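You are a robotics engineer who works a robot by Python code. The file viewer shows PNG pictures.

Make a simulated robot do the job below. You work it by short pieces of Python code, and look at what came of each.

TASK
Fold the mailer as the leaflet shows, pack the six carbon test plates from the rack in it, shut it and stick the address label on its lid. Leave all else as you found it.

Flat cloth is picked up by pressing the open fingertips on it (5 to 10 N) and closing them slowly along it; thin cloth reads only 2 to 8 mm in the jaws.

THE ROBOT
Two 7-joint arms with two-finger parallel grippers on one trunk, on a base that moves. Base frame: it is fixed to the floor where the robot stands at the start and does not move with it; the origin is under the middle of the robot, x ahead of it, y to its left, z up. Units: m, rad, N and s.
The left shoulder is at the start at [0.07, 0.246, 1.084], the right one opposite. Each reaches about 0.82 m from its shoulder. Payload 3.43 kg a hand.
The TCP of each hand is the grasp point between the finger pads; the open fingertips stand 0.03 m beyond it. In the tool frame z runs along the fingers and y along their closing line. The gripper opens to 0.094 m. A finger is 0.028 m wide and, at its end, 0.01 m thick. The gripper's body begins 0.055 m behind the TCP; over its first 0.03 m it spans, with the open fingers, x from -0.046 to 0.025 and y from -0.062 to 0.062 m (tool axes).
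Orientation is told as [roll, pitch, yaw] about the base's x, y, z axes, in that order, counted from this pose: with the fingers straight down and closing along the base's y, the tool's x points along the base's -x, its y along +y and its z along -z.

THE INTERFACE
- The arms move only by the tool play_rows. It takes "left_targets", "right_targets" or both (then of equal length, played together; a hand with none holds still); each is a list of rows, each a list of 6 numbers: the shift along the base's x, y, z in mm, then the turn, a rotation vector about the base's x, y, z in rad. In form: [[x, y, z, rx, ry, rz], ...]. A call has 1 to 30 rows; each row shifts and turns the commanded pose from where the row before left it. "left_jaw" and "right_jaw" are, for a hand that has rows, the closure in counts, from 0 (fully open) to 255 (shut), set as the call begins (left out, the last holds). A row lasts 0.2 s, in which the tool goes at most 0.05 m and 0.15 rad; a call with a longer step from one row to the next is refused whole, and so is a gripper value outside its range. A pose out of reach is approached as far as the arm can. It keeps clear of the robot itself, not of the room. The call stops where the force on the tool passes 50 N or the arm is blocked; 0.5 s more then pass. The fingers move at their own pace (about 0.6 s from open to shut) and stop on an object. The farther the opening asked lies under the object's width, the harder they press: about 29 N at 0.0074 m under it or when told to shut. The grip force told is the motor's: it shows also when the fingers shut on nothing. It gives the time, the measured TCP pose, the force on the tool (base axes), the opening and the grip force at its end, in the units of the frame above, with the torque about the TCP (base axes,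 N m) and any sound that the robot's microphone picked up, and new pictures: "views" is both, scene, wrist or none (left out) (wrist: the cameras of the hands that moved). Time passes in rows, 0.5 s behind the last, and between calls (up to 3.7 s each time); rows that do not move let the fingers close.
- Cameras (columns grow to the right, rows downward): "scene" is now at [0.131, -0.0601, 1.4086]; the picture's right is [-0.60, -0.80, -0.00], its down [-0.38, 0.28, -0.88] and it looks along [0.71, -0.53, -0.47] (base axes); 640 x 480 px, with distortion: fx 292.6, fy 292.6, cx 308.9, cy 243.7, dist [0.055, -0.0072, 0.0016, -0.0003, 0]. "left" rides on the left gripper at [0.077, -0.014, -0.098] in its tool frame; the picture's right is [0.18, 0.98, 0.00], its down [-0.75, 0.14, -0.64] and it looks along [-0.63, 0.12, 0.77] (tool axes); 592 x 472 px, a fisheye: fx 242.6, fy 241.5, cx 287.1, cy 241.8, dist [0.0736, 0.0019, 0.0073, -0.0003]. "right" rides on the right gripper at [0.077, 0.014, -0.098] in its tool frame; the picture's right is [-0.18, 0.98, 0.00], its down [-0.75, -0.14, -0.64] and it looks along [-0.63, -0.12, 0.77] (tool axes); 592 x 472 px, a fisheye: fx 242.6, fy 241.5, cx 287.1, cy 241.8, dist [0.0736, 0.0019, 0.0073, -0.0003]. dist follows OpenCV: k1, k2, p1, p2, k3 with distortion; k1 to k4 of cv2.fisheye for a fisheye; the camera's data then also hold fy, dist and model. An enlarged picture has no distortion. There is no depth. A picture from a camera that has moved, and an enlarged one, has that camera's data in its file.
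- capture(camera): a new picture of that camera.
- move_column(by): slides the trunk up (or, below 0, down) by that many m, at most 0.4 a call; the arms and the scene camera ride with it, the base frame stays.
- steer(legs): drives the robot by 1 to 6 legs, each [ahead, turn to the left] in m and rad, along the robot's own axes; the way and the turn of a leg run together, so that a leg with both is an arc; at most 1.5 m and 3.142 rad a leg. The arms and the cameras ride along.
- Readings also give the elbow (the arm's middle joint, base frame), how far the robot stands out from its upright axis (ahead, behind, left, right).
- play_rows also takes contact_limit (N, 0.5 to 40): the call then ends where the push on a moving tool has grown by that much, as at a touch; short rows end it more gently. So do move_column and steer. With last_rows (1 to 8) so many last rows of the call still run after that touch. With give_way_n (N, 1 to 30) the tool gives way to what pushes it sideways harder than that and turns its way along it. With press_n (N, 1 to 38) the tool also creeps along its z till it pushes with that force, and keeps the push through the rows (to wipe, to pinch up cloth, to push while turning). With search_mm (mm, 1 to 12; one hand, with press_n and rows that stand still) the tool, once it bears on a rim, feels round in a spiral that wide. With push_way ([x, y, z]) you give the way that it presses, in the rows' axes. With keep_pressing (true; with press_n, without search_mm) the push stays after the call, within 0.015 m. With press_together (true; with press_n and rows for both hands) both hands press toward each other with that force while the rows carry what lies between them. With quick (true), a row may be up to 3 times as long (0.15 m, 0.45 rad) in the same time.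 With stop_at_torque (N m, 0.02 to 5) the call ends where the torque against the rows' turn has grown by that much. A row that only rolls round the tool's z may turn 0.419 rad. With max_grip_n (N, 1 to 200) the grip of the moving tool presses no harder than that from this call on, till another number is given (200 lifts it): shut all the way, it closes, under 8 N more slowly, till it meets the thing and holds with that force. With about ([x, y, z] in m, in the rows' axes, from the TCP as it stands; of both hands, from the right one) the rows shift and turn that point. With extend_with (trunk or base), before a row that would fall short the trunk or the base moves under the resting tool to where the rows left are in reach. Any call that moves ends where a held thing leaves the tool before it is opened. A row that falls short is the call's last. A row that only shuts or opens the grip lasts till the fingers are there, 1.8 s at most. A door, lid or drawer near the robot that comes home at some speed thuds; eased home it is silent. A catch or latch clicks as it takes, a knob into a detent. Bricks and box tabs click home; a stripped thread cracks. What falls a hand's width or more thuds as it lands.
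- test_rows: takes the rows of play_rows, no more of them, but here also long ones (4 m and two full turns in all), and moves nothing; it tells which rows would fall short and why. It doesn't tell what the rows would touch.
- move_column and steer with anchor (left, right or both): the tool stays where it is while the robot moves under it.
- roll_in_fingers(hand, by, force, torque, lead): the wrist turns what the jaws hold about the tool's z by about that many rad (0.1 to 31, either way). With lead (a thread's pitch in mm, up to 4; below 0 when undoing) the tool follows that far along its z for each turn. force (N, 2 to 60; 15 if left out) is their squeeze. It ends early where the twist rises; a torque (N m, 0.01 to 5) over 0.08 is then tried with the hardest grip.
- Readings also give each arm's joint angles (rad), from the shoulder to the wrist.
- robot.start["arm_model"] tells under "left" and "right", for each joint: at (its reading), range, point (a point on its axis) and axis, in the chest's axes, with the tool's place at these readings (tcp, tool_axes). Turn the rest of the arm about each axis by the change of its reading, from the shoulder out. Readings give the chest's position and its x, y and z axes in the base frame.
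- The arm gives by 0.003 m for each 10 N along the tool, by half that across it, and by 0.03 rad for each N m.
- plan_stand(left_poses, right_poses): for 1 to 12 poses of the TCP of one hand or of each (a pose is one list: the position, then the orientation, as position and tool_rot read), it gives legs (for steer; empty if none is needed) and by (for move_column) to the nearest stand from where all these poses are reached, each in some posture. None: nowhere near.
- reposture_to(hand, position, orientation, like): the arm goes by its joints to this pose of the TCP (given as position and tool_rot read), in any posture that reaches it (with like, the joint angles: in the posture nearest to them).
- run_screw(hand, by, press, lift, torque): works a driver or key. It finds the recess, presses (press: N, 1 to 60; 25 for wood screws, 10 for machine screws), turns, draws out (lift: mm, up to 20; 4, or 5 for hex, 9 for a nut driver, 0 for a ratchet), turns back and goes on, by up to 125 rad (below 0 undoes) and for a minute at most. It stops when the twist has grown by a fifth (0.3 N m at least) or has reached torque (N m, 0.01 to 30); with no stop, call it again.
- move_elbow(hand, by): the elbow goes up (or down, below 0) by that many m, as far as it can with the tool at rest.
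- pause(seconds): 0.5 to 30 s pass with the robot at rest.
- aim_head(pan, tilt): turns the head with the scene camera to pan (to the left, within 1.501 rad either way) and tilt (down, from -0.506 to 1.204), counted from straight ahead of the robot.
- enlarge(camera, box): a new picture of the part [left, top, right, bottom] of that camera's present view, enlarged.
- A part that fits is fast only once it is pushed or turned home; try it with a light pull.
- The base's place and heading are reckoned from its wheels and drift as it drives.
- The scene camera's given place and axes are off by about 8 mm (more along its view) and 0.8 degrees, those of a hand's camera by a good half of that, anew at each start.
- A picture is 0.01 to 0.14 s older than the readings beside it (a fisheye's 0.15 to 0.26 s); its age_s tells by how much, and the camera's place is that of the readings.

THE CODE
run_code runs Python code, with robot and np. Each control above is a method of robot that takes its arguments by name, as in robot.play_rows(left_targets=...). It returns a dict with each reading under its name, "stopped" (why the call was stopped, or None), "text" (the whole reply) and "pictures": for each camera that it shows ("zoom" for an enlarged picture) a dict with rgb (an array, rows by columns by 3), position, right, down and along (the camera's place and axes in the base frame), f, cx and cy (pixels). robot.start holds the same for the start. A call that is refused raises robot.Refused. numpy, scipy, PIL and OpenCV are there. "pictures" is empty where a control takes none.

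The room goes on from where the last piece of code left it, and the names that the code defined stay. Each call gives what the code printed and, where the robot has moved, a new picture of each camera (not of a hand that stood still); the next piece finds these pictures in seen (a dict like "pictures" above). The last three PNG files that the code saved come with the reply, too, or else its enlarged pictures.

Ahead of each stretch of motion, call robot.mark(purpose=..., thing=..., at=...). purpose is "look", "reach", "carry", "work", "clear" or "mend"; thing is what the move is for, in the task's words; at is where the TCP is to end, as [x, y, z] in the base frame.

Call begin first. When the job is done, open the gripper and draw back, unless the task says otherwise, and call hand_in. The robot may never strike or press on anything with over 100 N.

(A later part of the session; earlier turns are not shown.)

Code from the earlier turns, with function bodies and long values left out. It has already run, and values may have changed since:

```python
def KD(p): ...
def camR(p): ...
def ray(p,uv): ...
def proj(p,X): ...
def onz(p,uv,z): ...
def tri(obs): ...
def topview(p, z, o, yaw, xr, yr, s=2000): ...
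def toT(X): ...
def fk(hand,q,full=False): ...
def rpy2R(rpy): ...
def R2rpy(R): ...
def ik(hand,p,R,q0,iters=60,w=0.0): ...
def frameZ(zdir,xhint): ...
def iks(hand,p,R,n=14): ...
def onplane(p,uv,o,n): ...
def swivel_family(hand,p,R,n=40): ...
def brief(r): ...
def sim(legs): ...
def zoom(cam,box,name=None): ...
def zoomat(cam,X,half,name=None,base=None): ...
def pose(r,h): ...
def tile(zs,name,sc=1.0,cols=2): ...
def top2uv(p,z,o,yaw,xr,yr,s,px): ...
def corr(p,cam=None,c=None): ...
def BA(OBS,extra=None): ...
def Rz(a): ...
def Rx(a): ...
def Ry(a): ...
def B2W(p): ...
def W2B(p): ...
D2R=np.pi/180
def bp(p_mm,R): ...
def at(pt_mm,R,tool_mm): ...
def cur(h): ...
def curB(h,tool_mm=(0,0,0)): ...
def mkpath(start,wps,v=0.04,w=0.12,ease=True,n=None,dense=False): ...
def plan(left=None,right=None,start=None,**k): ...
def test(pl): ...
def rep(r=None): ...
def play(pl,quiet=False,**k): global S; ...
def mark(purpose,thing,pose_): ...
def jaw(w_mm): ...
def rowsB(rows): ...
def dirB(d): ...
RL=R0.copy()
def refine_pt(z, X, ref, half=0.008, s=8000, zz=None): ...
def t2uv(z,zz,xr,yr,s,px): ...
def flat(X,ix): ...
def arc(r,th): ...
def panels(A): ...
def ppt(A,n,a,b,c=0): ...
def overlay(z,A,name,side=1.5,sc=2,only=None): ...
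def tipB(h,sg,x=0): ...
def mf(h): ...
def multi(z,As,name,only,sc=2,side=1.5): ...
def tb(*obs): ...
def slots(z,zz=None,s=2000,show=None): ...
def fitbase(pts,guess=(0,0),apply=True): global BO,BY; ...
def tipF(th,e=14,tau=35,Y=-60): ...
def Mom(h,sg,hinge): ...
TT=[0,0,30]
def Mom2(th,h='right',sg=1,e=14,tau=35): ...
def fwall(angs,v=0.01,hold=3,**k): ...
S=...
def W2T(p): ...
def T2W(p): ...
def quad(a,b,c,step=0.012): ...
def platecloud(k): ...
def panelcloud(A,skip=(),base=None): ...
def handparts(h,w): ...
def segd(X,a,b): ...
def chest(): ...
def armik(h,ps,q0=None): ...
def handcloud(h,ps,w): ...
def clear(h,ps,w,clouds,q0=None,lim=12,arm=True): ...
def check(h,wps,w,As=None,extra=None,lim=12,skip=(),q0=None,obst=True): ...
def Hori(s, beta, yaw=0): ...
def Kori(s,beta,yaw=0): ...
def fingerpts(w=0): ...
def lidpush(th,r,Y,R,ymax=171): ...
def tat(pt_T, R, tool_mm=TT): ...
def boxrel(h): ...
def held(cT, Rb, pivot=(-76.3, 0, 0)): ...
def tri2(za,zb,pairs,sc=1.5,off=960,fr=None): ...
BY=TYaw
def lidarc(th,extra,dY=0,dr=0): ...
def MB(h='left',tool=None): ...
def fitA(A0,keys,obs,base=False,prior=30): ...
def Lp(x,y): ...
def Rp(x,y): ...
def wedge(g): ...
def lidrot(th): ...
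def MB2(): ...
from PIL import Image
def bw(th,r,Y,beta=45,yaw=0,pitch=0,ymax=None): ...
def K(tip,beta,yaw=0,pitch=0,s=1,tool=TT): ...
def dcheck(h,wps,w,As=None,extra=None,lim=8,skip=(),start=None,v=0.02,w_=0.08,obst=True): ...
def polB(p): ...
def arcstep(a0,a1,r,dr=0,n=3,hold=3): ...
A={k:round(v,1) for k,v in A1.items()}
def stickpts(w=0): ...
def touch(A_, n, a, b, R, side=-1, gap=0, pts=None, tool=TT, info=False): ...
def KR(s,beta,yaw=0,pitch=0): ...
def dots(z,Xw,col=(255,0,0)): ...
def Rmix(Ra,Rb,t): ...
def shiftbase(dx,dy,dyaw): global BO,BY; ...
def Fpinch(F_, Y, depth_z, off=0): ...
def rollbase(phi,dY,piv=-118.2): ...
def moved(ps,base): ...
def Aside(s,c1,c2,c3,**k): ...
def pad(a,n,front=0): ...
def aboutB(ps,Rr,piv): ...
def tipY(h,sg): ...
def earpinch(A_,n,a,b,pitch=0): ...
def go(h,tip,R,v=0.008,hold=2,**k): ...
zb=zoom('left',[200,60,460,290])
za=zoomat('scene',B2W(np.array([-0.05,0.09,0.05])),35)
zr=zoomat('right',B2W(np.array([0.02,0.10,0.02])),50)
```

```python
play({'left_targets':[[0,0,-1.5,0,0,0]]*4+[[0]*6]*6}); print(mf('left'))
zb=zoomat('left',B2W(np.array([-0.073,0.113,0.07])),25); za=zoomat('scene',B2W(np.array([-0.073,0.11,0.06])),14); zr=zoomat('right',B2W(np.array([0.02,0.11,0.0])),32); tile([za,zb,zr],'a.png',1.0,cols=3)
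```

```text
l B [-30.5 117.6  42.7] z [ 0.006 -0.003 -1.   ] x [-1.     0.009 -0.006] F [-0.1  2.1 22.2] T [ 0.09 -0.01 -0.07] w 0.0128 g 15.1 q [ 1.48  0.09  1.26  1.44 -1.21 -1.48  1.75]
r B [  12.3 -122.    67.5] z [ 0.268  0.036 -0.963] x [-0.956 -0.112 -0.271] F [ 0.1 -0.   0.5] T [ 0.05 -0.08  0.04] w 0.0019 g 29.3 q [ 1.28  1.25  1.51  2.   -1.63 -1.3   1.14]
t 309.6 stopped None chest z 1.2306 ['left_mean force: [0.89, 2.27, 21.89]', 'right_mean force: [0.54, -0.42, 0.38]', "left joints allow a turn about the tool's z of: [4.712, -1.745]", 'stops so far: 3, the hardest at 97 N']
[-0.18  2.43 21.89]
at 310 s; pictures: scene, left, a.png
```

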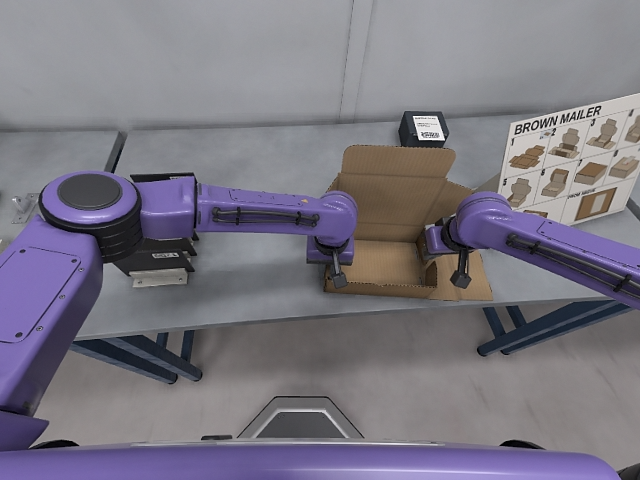

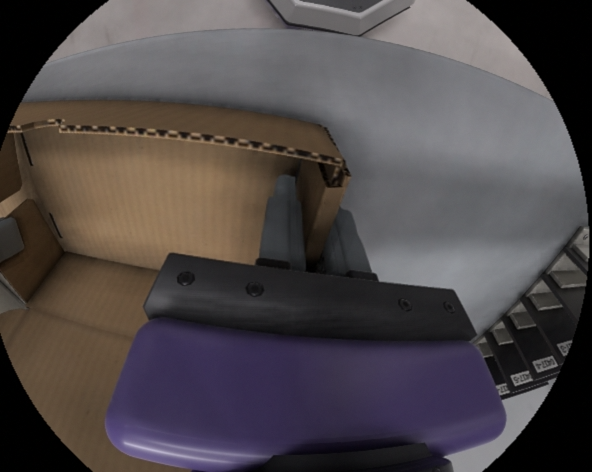

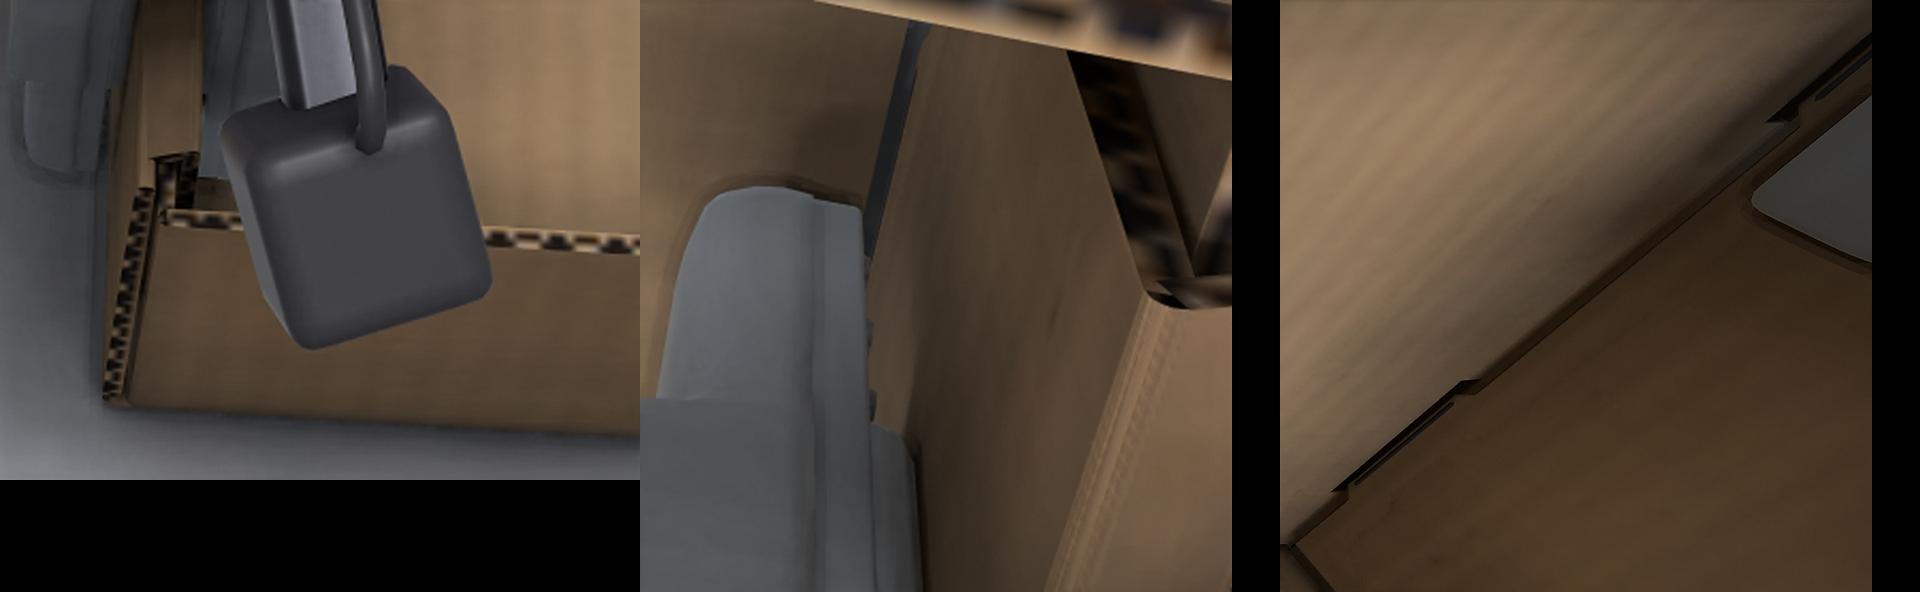

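```python
A.update(ol=90,sl=66,il=114,efl=90,ebl=90,B=86,F=87)
p0,R0b=curB('left'); print(np.round(p0,1))
for th,h in ((27,62),(29,62),(29,66)):
    Rr=Ry(-th*D2R); piv=np.array([p0[0],0,h]); p=piv+Rr@(p0-piv); R=Rr@R0b
    f=lambda t:np.round(p+R@np.array(t,float),1)
    print(th,h,'palm edge',f([25,0,-55]),'tip low',f([14,0,30]),f([-14,0,30]),'cam',f([88,-16,-108]))
ps=bp(p+[0,0,-9],R); check('left',[ps],13,A,extra={'R':handcloud('right',cur('right'),2)},lim=25)
# how the palm looks: the right hand from the left camera, the left hand from the right camera and the scene
za=zoomat('scene',cur('left')[0]+[0,0,0.05],25); zr=zoomat('left',cur('right')[0]+[0,0,0.04],45); zq=zoomat('right',cur('left')[0]+[0,0,0.03],45)
tile([za,zr,zq],'a.png',1.0,cols=3)
```

```text
[-30.5 117.6  42.7]
27 62 palm edge [-69.2 118.   82.2] tip low [-20.4 117.7  11.7] [  4.5 117.4  24.6] cam [-149.6  102.7  100.3]
29 62 palm edge [-69.9 118.   80.8] tip low [-18.6 117.7  12.1] [  5.8 117.4  25.8] cam [-150.9  102.7   96.1]
29 66 palm edge [-67.9 118.   81.3] tip low [-16.7 117.7  12.6] [  7.7 117.4  26.3] cam [-148.9  102.7   96.6]
0 ok [ 1.57  0.07  1.07  1.69 -1.82 -1.37  2.24] body/il:-1 body/sl:-1 body/ol:1 fing-/il:1 fing-/sl:1 tip-/il:1 body/efl:3 fing-/efl:4 tip-/ebl:4
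at 310 s; pictures: a.png
```

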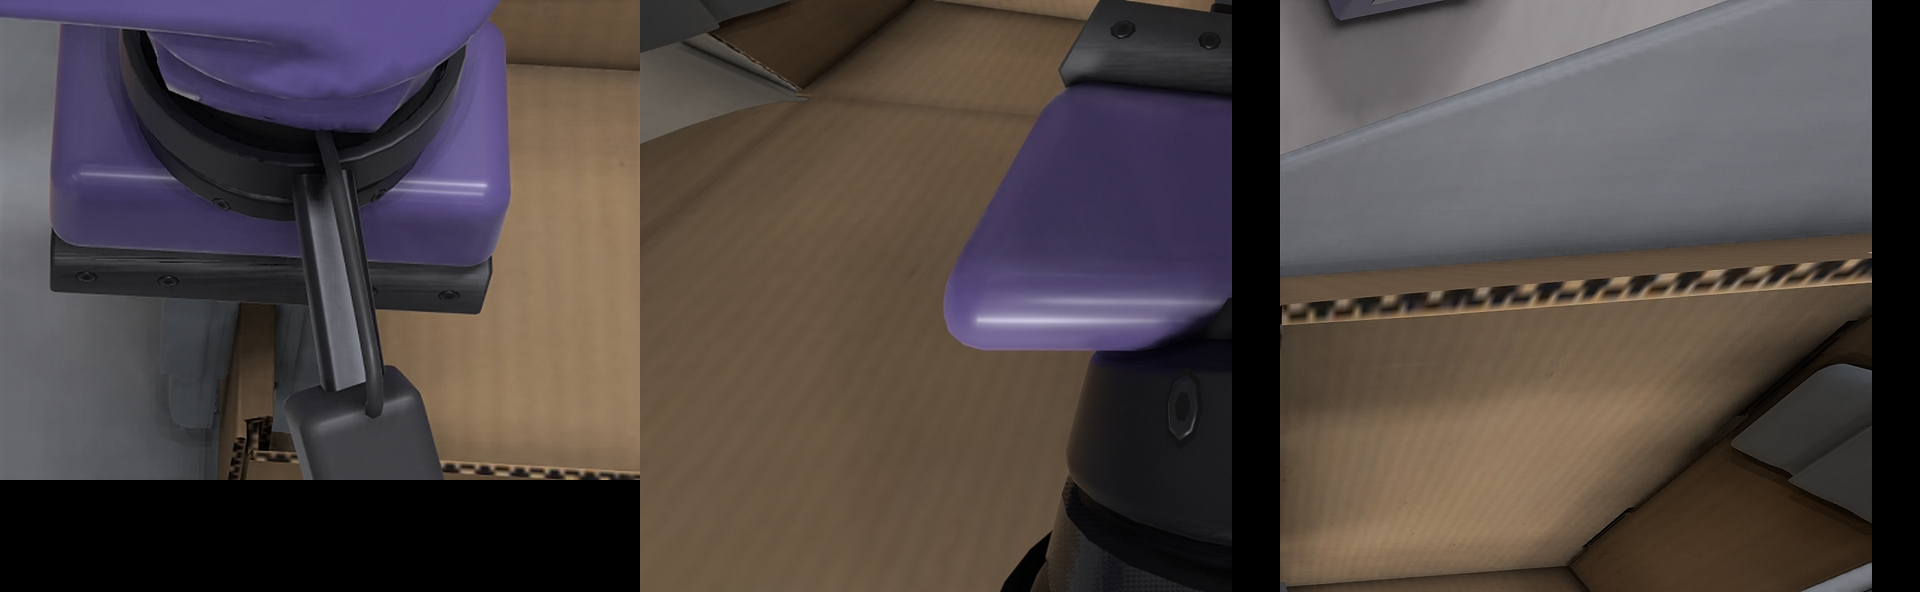

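```python
zl=zoom('left',[130,200,490,380]); za=zoomat('scene',cur('left')[0]+[0,0,0.05],25); tile([za,zl],'a.png',1.5)
```

```text
at 310 s; pictures: a.png
```

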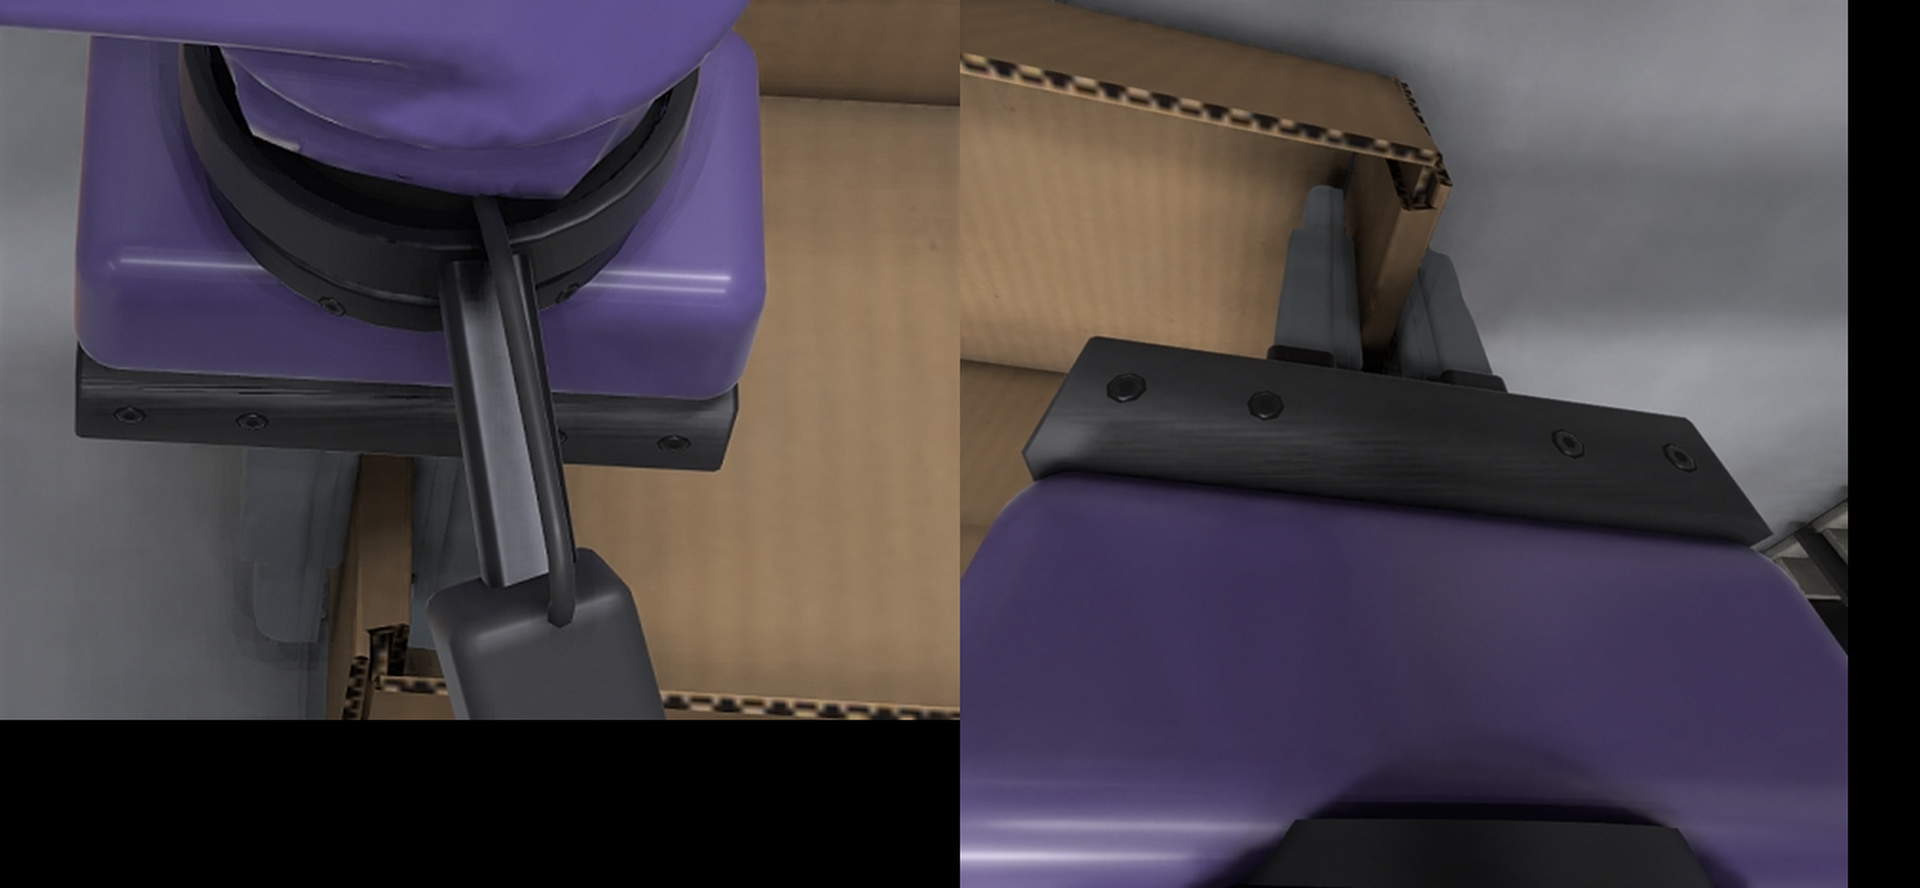

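```python
p_,R_=cur('left')
X=tri2(za,zl,[((76,436),(1689,418)),((720,471),(1092,337)),((128,414),(1680,458)),((674,443),(1126,387))],fr=lambda x:(x-p_)@R_*1000)
X=tri2(za,zl,[((405,624),(1402,208)),((368,629),(1438,206)),((356,655),(1450,182)),((376,690),(1440,160))])
```

```text
[ 22.9  45.9 -55.7] err 0.0
[ 22.5 -48.2 -55. ] err 0.5
[ 23.3  38.3 -64.2] err 0.1
[ 23.2 -40.5 -63.8] err 0.2
[-69.1 113.6  73.4] err 0.0
[-70.9 119.2  74.3] err 0.1
[-74.1 120.8  71.5] err 0.3
[-77.9 117.9  70.1] err 0.8
at 310 s; pictures: none, as the robot has not moved
```

```python
play({'left_targets':[[0,0,3.5,0,0,0]]*2},quiet=True); print(np.round(curB('left')[0],1),mf('left'))
L0=cur('left'); x0=curB('left')[0][0]
wP=[]
for t in (1/3,2/3,1):
    ps=aboutB(L0,Ry(-30*t*D2R),[x0,0,64]); wP.append((ps[0]+[0,0,-0.006*t],ps[1]))
mark('work','mailer: press the left wall top down till the tabs click',wP[-1])
pl=plan(left=wP,v=0.01,w=0.07); pl['left_targets']+=[[0]*6]*2
play(pl,max_grip_n=7,left_jaw=255); print(mf('left'),np.round(curB('left',[22.7,0,-55.3])[0],1),np.round(curB('left',[14,0,30])[0],1))
```

```text
[-30.4 117.5  42.6] [-1.71 -0.6   7.3 ]
l B [-19.9 115.9  40.5] z [ 0.496 -0.004 -0.868] x [-0.868  0.007 -0.496] F [-1.9  0.5  4.3] T [-0.11  0.23 -0.18] w 0.0134 g 7.4 q [ 1.56  0.08  1.09  1.72 -1.82 -1.4   2.25]
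r B [  14.4 -123.3   67.2] z [ 0.27   0.035 -0.962] x [-0.956 -0.108 -0.273] F [ 1.1 -1.1  1.1] T [ 0.02 -0.16 -0.1 ] w 0.0019 g 29.0 q [ 1.29  1.25  1.51  2.   -1.62 -1.31  1.15]
t 312.7 stopped None chest z 1.2278 ['left_mean force: [-0.21, 2.05, 5.89]', 'right_mean force: [0.25, -1.62, 2.74]', "left joints allow a turn about the tool's z of: [5.236, -1.571]", 'stops so far: 3, the hardest at 97 N']
[-1.08  1.76  5.89] [-67.  116.3  77.3] [-17.2 115.9   7.5]
at 313 s; pictures: scene, left
```

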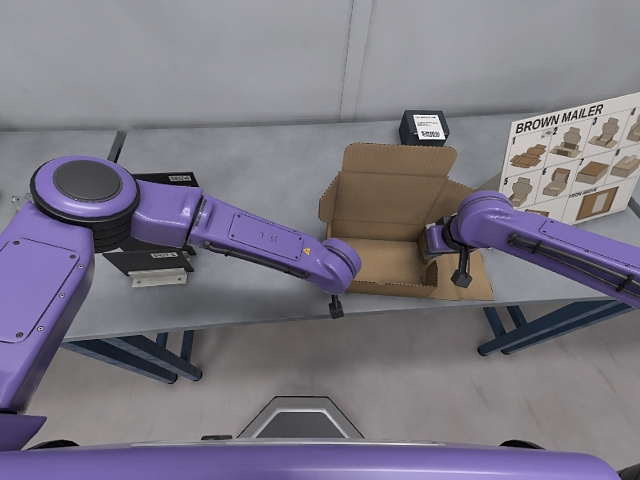

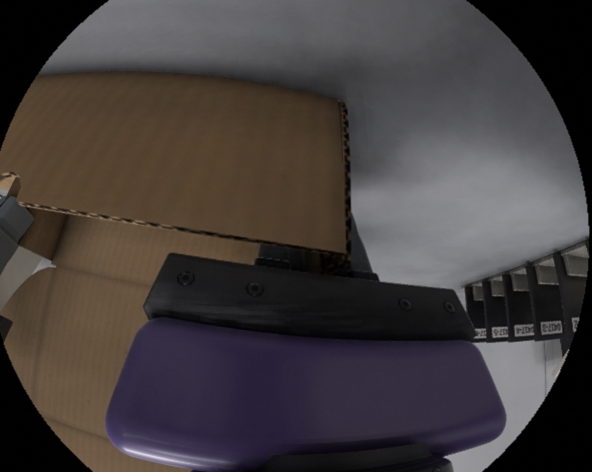

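```python
for k in range(3):
    play({'left_targets':rowsB([[0.4,0,-2,0,0,0]]*(4 if k==0 else 2)+[[0]*6]*2)},quiet=True)
    F=mf('left'); T=np.array(S['left_torque'])@Rz(BY)
    extra=[l for l in S['text'].split('\n') if any(s in l.lower() for s in ('sound','click','hear','micro'))]
    print(F,np.round(T,2),'palm',np.round(curB('left',[22.7,0,-55.3])[0],1),'tip',np.round(curB('left',[14,0,30])[0],1),S['left_width'],extra)
    if extra or F[2]>30: break
zb=zoomat('left',B2W(np.array([-0.07,0.115,0.072])),25); zr=zoomat('right',B2W(np.array([0.02,0.11,0.0])),32); tile([zb,zr],'a.png',1.3)
```

```text
[-2.56  4.11 19.6 ] [-0.09  0.51 -0.25] palm [-65.8 115.3  73.8] tip [-16.  114.6   4. ] 0.0135 []
[-4.16  4.24 24.91] [-0.08  0.59 -0.19] palm [-67.4 115.6  73.9] tip [-17.8 115.1   4. ] 0.014 []
[-5.36  6.43 32.61] [-0.06  0.88 -0.23] palm [-66.6 116.2  73.1] tip [-17.5 115.7   2.8] 0.014 []
at 316 s; pictures: scene, left, a.png
```

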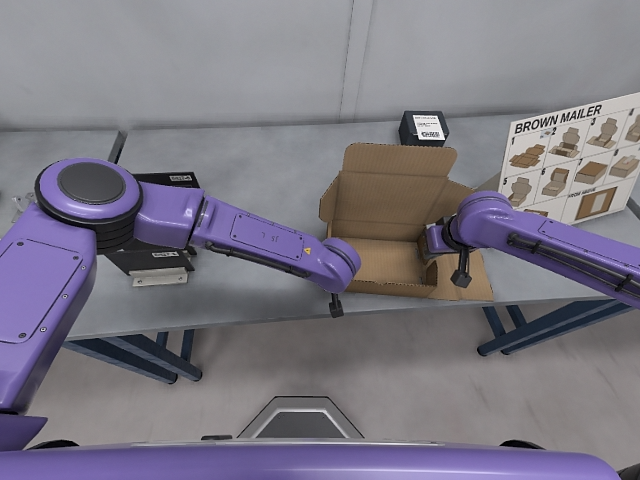

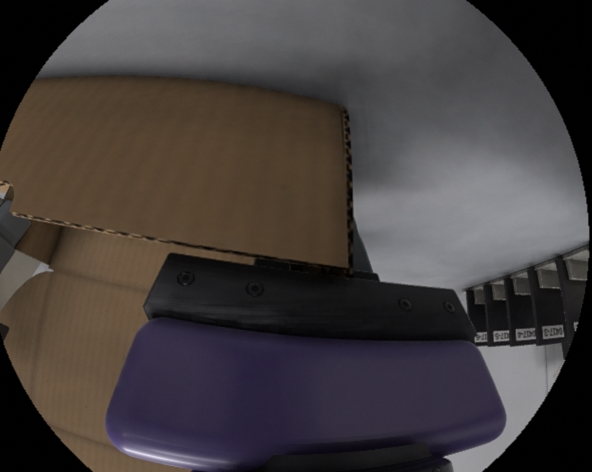

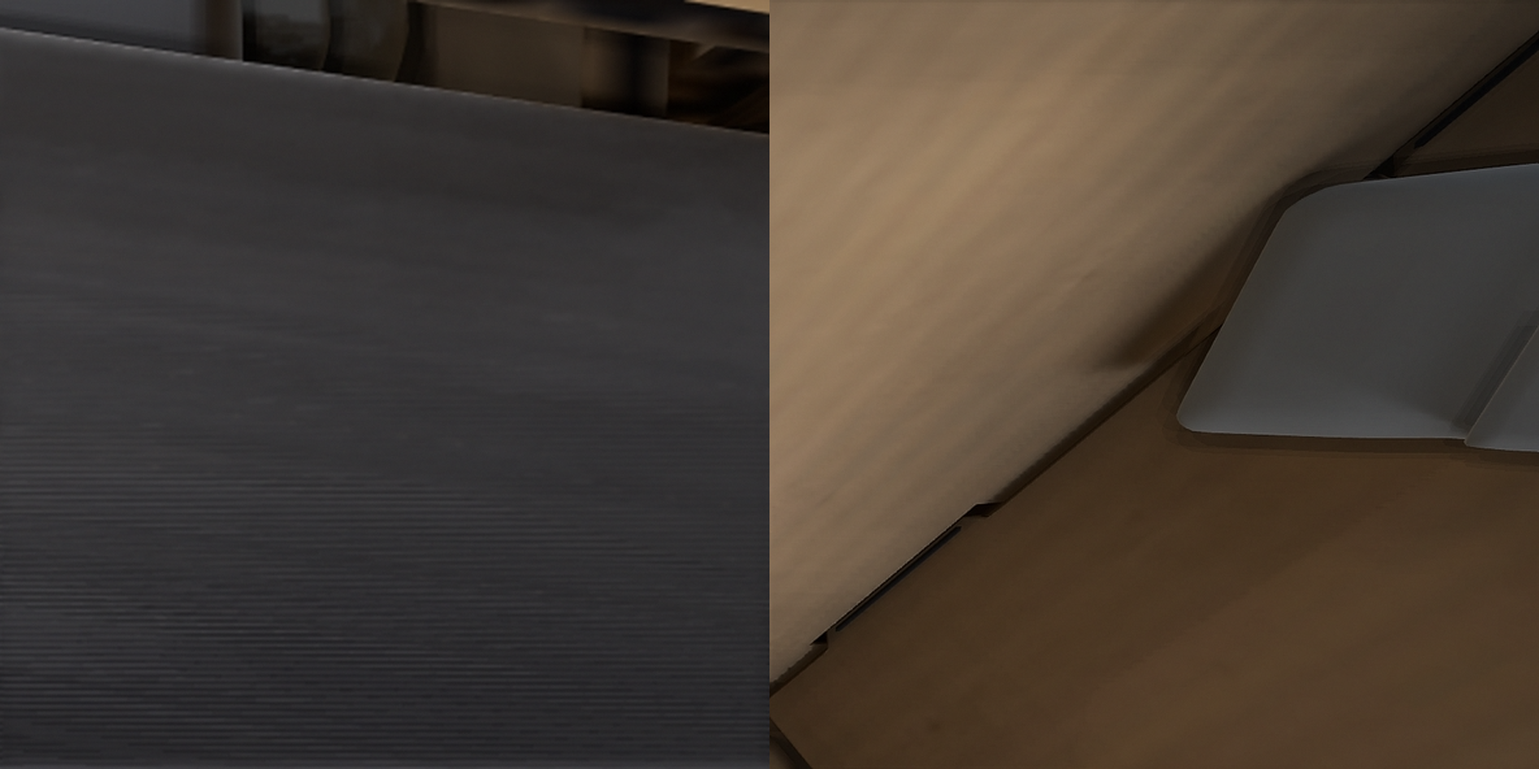

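```python
print(S['text']); print(list(S.keys()))
z1=zoomat('right',B2W(np.array([0.04,0.111,0.0])),14); z2=zoomat('right',B2W(np.array([-0.04,0.111,0.0])),14); tile([z1,z2],'a.png',1.4)
```

```text
time_s: 315.8
left_position: [0.6537, -0.1399, 0.8885]
left_tool_rot: [-0.001, -0.508, -0.457]
left_wrist_force: [-1.5, 8.0, 32.8]
left_mean force: [-2.05, 8.12, 32.61]
left_torque: [0.33, 0.82, -0.23]
left_width: 0.014
left_grasp_force: 8.5
left_joint angles: [1.553, 0.073, 1.086, 1.691, -1.82, -1.377, 2.227]
left_elbow: [0.6838, 0.1744, 1.211]
right_position: [0.579, -0.3696, 0.9193]
right_tool_rot: [0.002, -0.278, -0.339]
right_wrist_force: [1.2, -4.4, 0.1]
right_mean force: [1.14, -4.37, -0.04]
right_torque: [-0.05, -0.12, -0.24]
right_width: 0.0019
right_grasp_force: 28.9
right_joint angles: [1.286, 1.248, 1.511, 1.998, -1.627, -1.306, 1.15]
right_elbow: [0.2229, -0.4473, 1.1912]
left joints allow a turn about the tool's z of: [5.236, -1.571]
trunk travel left (down, up): [-0.809, 0.031]
robot x, y, heading: [0.2616, 0.0941, -0.409]
stands out: [0.51, 0.272, 0.316, 0.579]
chest position: [0.254, 0.0992, 1.2283]
chest axes: [[0.9178, -0.3971, 0.0032], [0.3971, 0.9178, -0.0007], [-0.0027, 0.0019, 1.0]]
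head pan, tilt: [0.002, 0.998]
stops so far: 3, the hardest at 97 N
['stopped', 'text', 'time_s', 'left_position', 'left_tool_rot', 'left_wrist_force', 'left_mean force', 'left_torque', 'left_width', 'left_grasp_force', 'left_joint angles', 'left_elbow', 'right_position', 'right_tool_rot', 'right_wrist_force', 'right_mean force', 'right_torque', 'right_width', 'right_grasp_force', 'right_joint angles', 'right_elbow', "left joints allow a turn about the tool's z of", 'trunk travel left (down, up)', 'robot x, y, heading', 'stands out', 'chest position', 'chest axes', 'head pan, tilt', 'stops so far', 'pictures']
at 316 s; pictures: a.png
```

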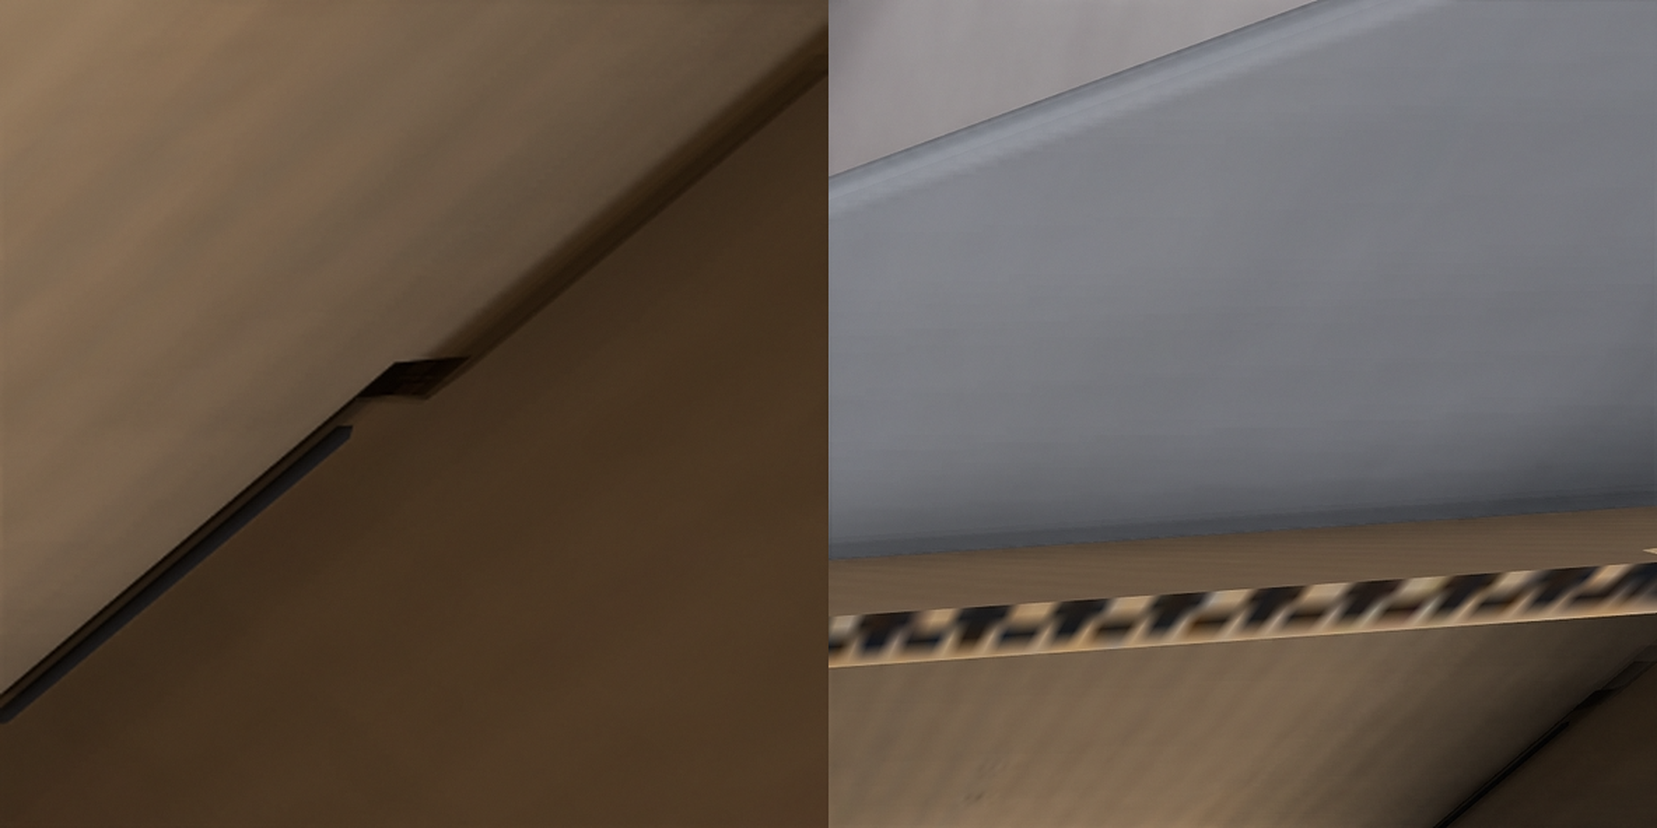

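```python
def snd():
    std=('time_s','left','right','trunk travel','robot x','stands','chest','head pan','stops so far')
    return [l for l in S['text'].split('\n') if not l.startswith(std) or 'click' in l or 'sound' in l]
play({'left_targets':[[0]*6]*4},quiet=True,max_grip_n=200,left_jaw=255)
print(mf('left'),'palm',np.round(curB('left',[22.7,0,-55.3])[0],1),S['left_width'],S['left_grasp_force'],snd())
z1=zoomat('right',B2W(np.array([0.04,0.111,0.0])),14); z2=zoomat('right',B2W(np.array([0.065,0.113,0.07])),20); tile([z1,z2],'a.png',1.4)
```

```text
[-4.33  5.05 32.3 ] palm [-66.7 116.1  72.9] 0.0131 29.1 []
at 317 s; pictures: scene, a.png
```

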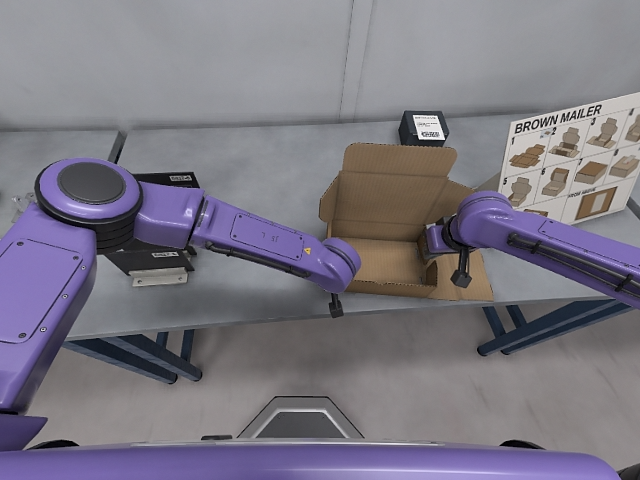

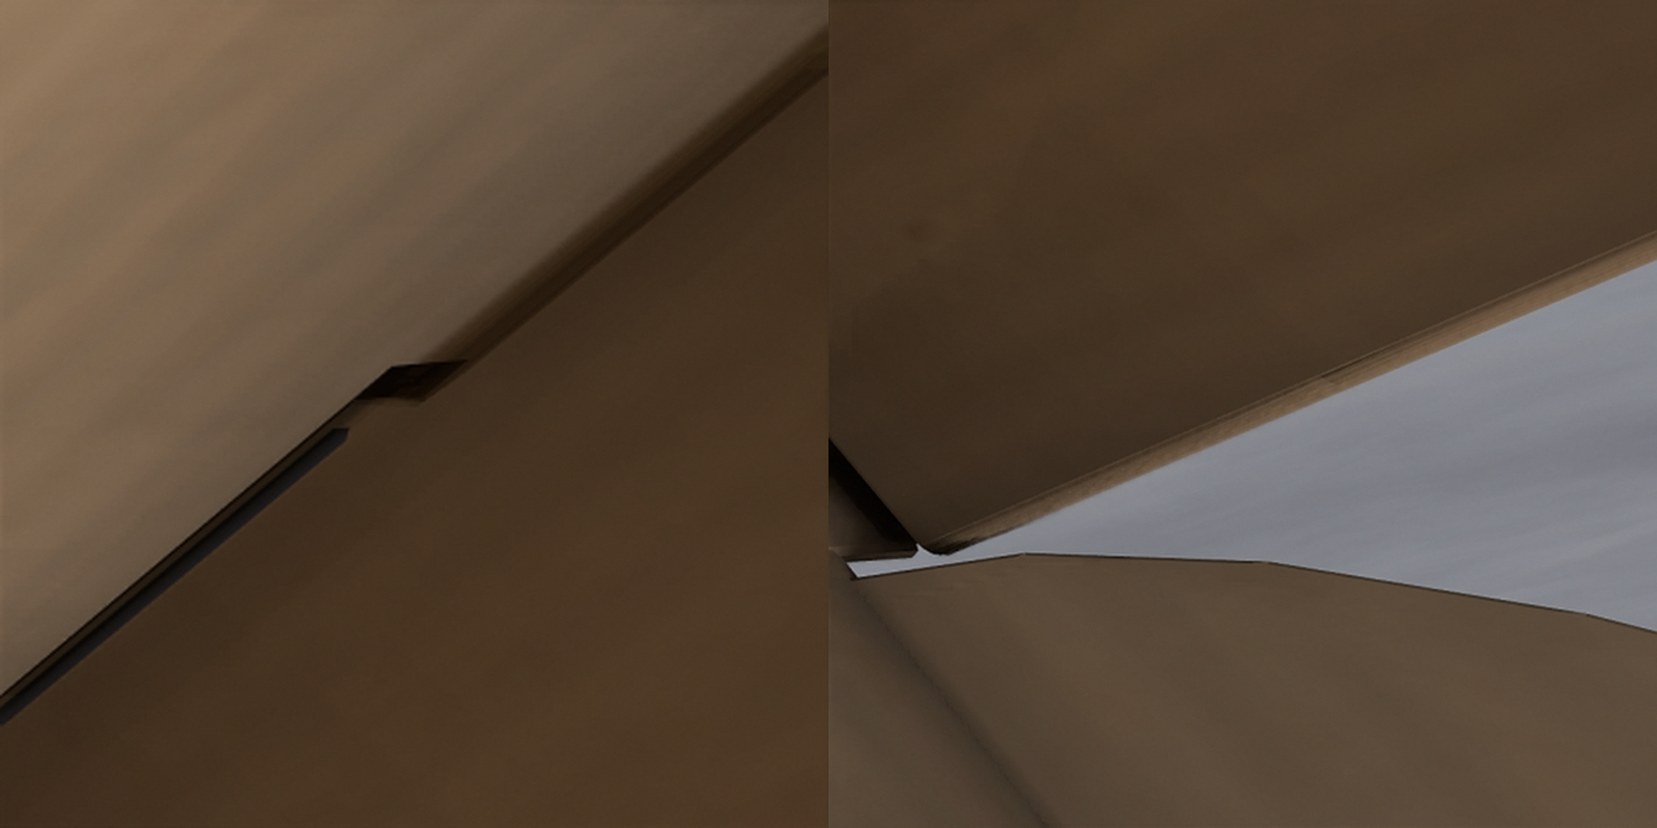

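```python
z1=zoom('left',[290,235,380,305]); z2=zoomat('scene',B2W(np.array([0.068,0.115,0.072])),12); tile([z1,z2],'a.png',1.5)
multi(z1,[dict(A,sl=80,il=100)],'b.png',('ol','sl','il','F','efl'),side=0)
```

```text
at 317 s; pictures: a.png, b.png
```

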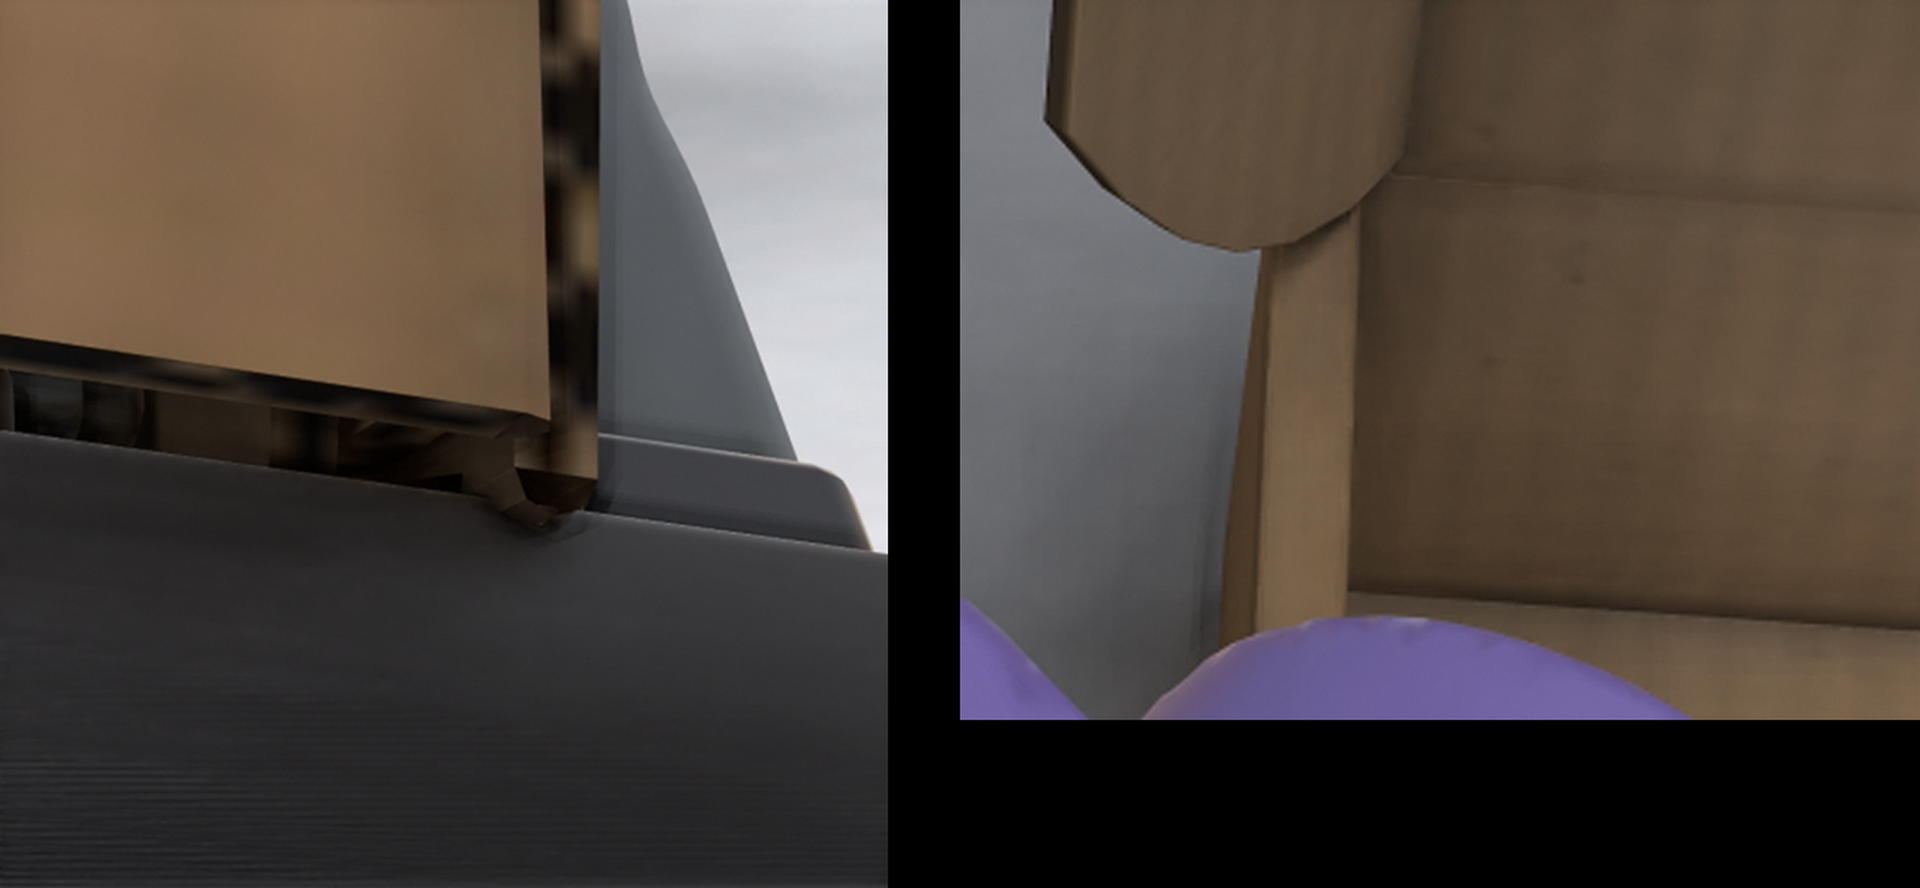

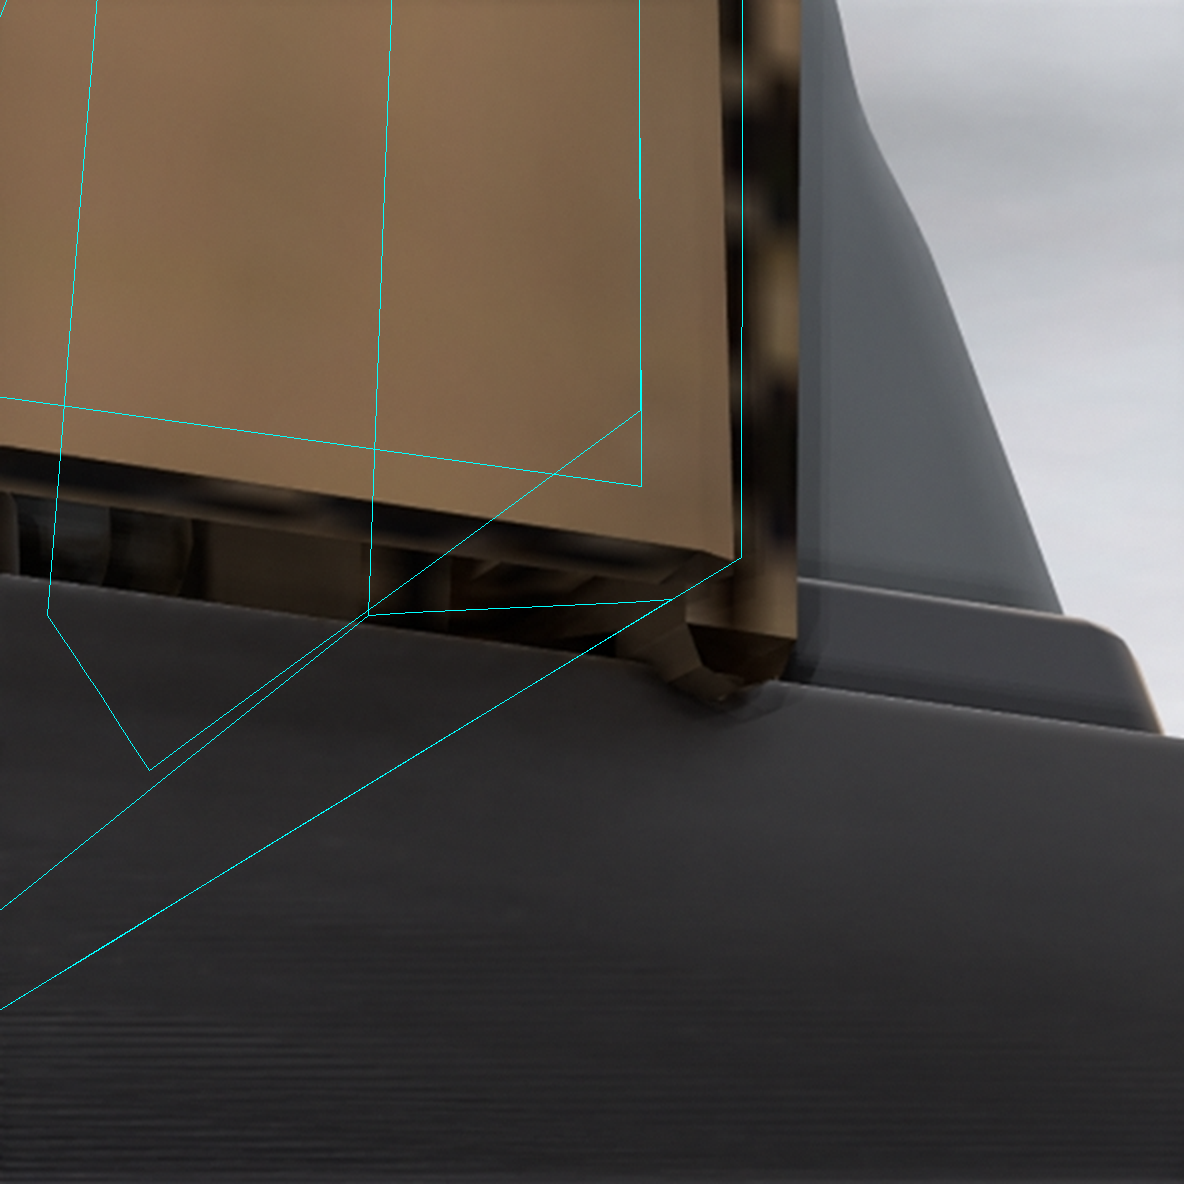

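```python
zs=zoomat('scene',B2W(np.array([0.02,0.0,0.06])),70); Image.fromarray(zs['rgb']).resize((1280,960),Image.LANCZOS).save('a.png')
A.update(sl=80,il=100)
multi(zs,[A],'b.png',('B','base','F','sl','ol','wl','lid'))
exL={'L':handcloud('left',cur('left'),13)}
LOW=[0,-10,30]   # right hand: the lower finger's outer tip edge
for X_,be,ya in ((22,45,0),(22,55,0),(28,45,4),(18,40,0),(22,62,0)):
    ps=at([X_,111,73],KR(-1,be,ya),[0,0,30]); print(X_,be,ya,end=' '); check('right',[ps],0,A,extra=exL,lim=25,skip=('sl','il','ol','ebl'))
```

```text
22 45 0 0 ok [ 1.17  0.88  1.65  1.72 -0.96 -0.97  0.85] wrist/lid:11 wrist/tuck:12 cam/L:14 sbox/lid:17 fing+/L:18 fore/lid:21 fore/tuck:21 tip-/efl:21 tip+/efl:23
22 55 0 0 ok [ 1.24  0.83  1.63  1.74 -1.1  -1.11  1.1 ] cam/L:-2 wrist/lid:13 wrist/tuck:13 brk/L:17 fing+/L:18 sbox/lid:18 fing-/L:21 fore/tuck:22 tip-/efl:22
28 45 4 0 ok [ 1.16  0.89  1.65  1.74 -1.03 -0.92  0.92] cam/L:8 wrist/lid:15 sbox/lid:16 wrist/tuck:16 fing+/L:23 tip+/wl:23
18 40 0 0 ok [ 1.13  0.91  1.66  1.72 -0.86 -0.91  0.71] fing+/L:15 wrist/lid:15 wrist/tuck:16 tip-/efl:18 sbox/lid:20 tip+/efl:20 tip-/L:21 cam/L:23 fore/lid:24
22 62 0 0 ok [ 1.28  0.77  1.61  1.74 -1.17 -1.23  1.26] cam/L:-12 brk/L:7 wrist/tuck:13 wrist/lid:15 fing+/L:18 sbox/lid:18 body/wl:19 fing-/L:19 tip-/efl:22
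at 317 s; pictures: a.png, b.png
```

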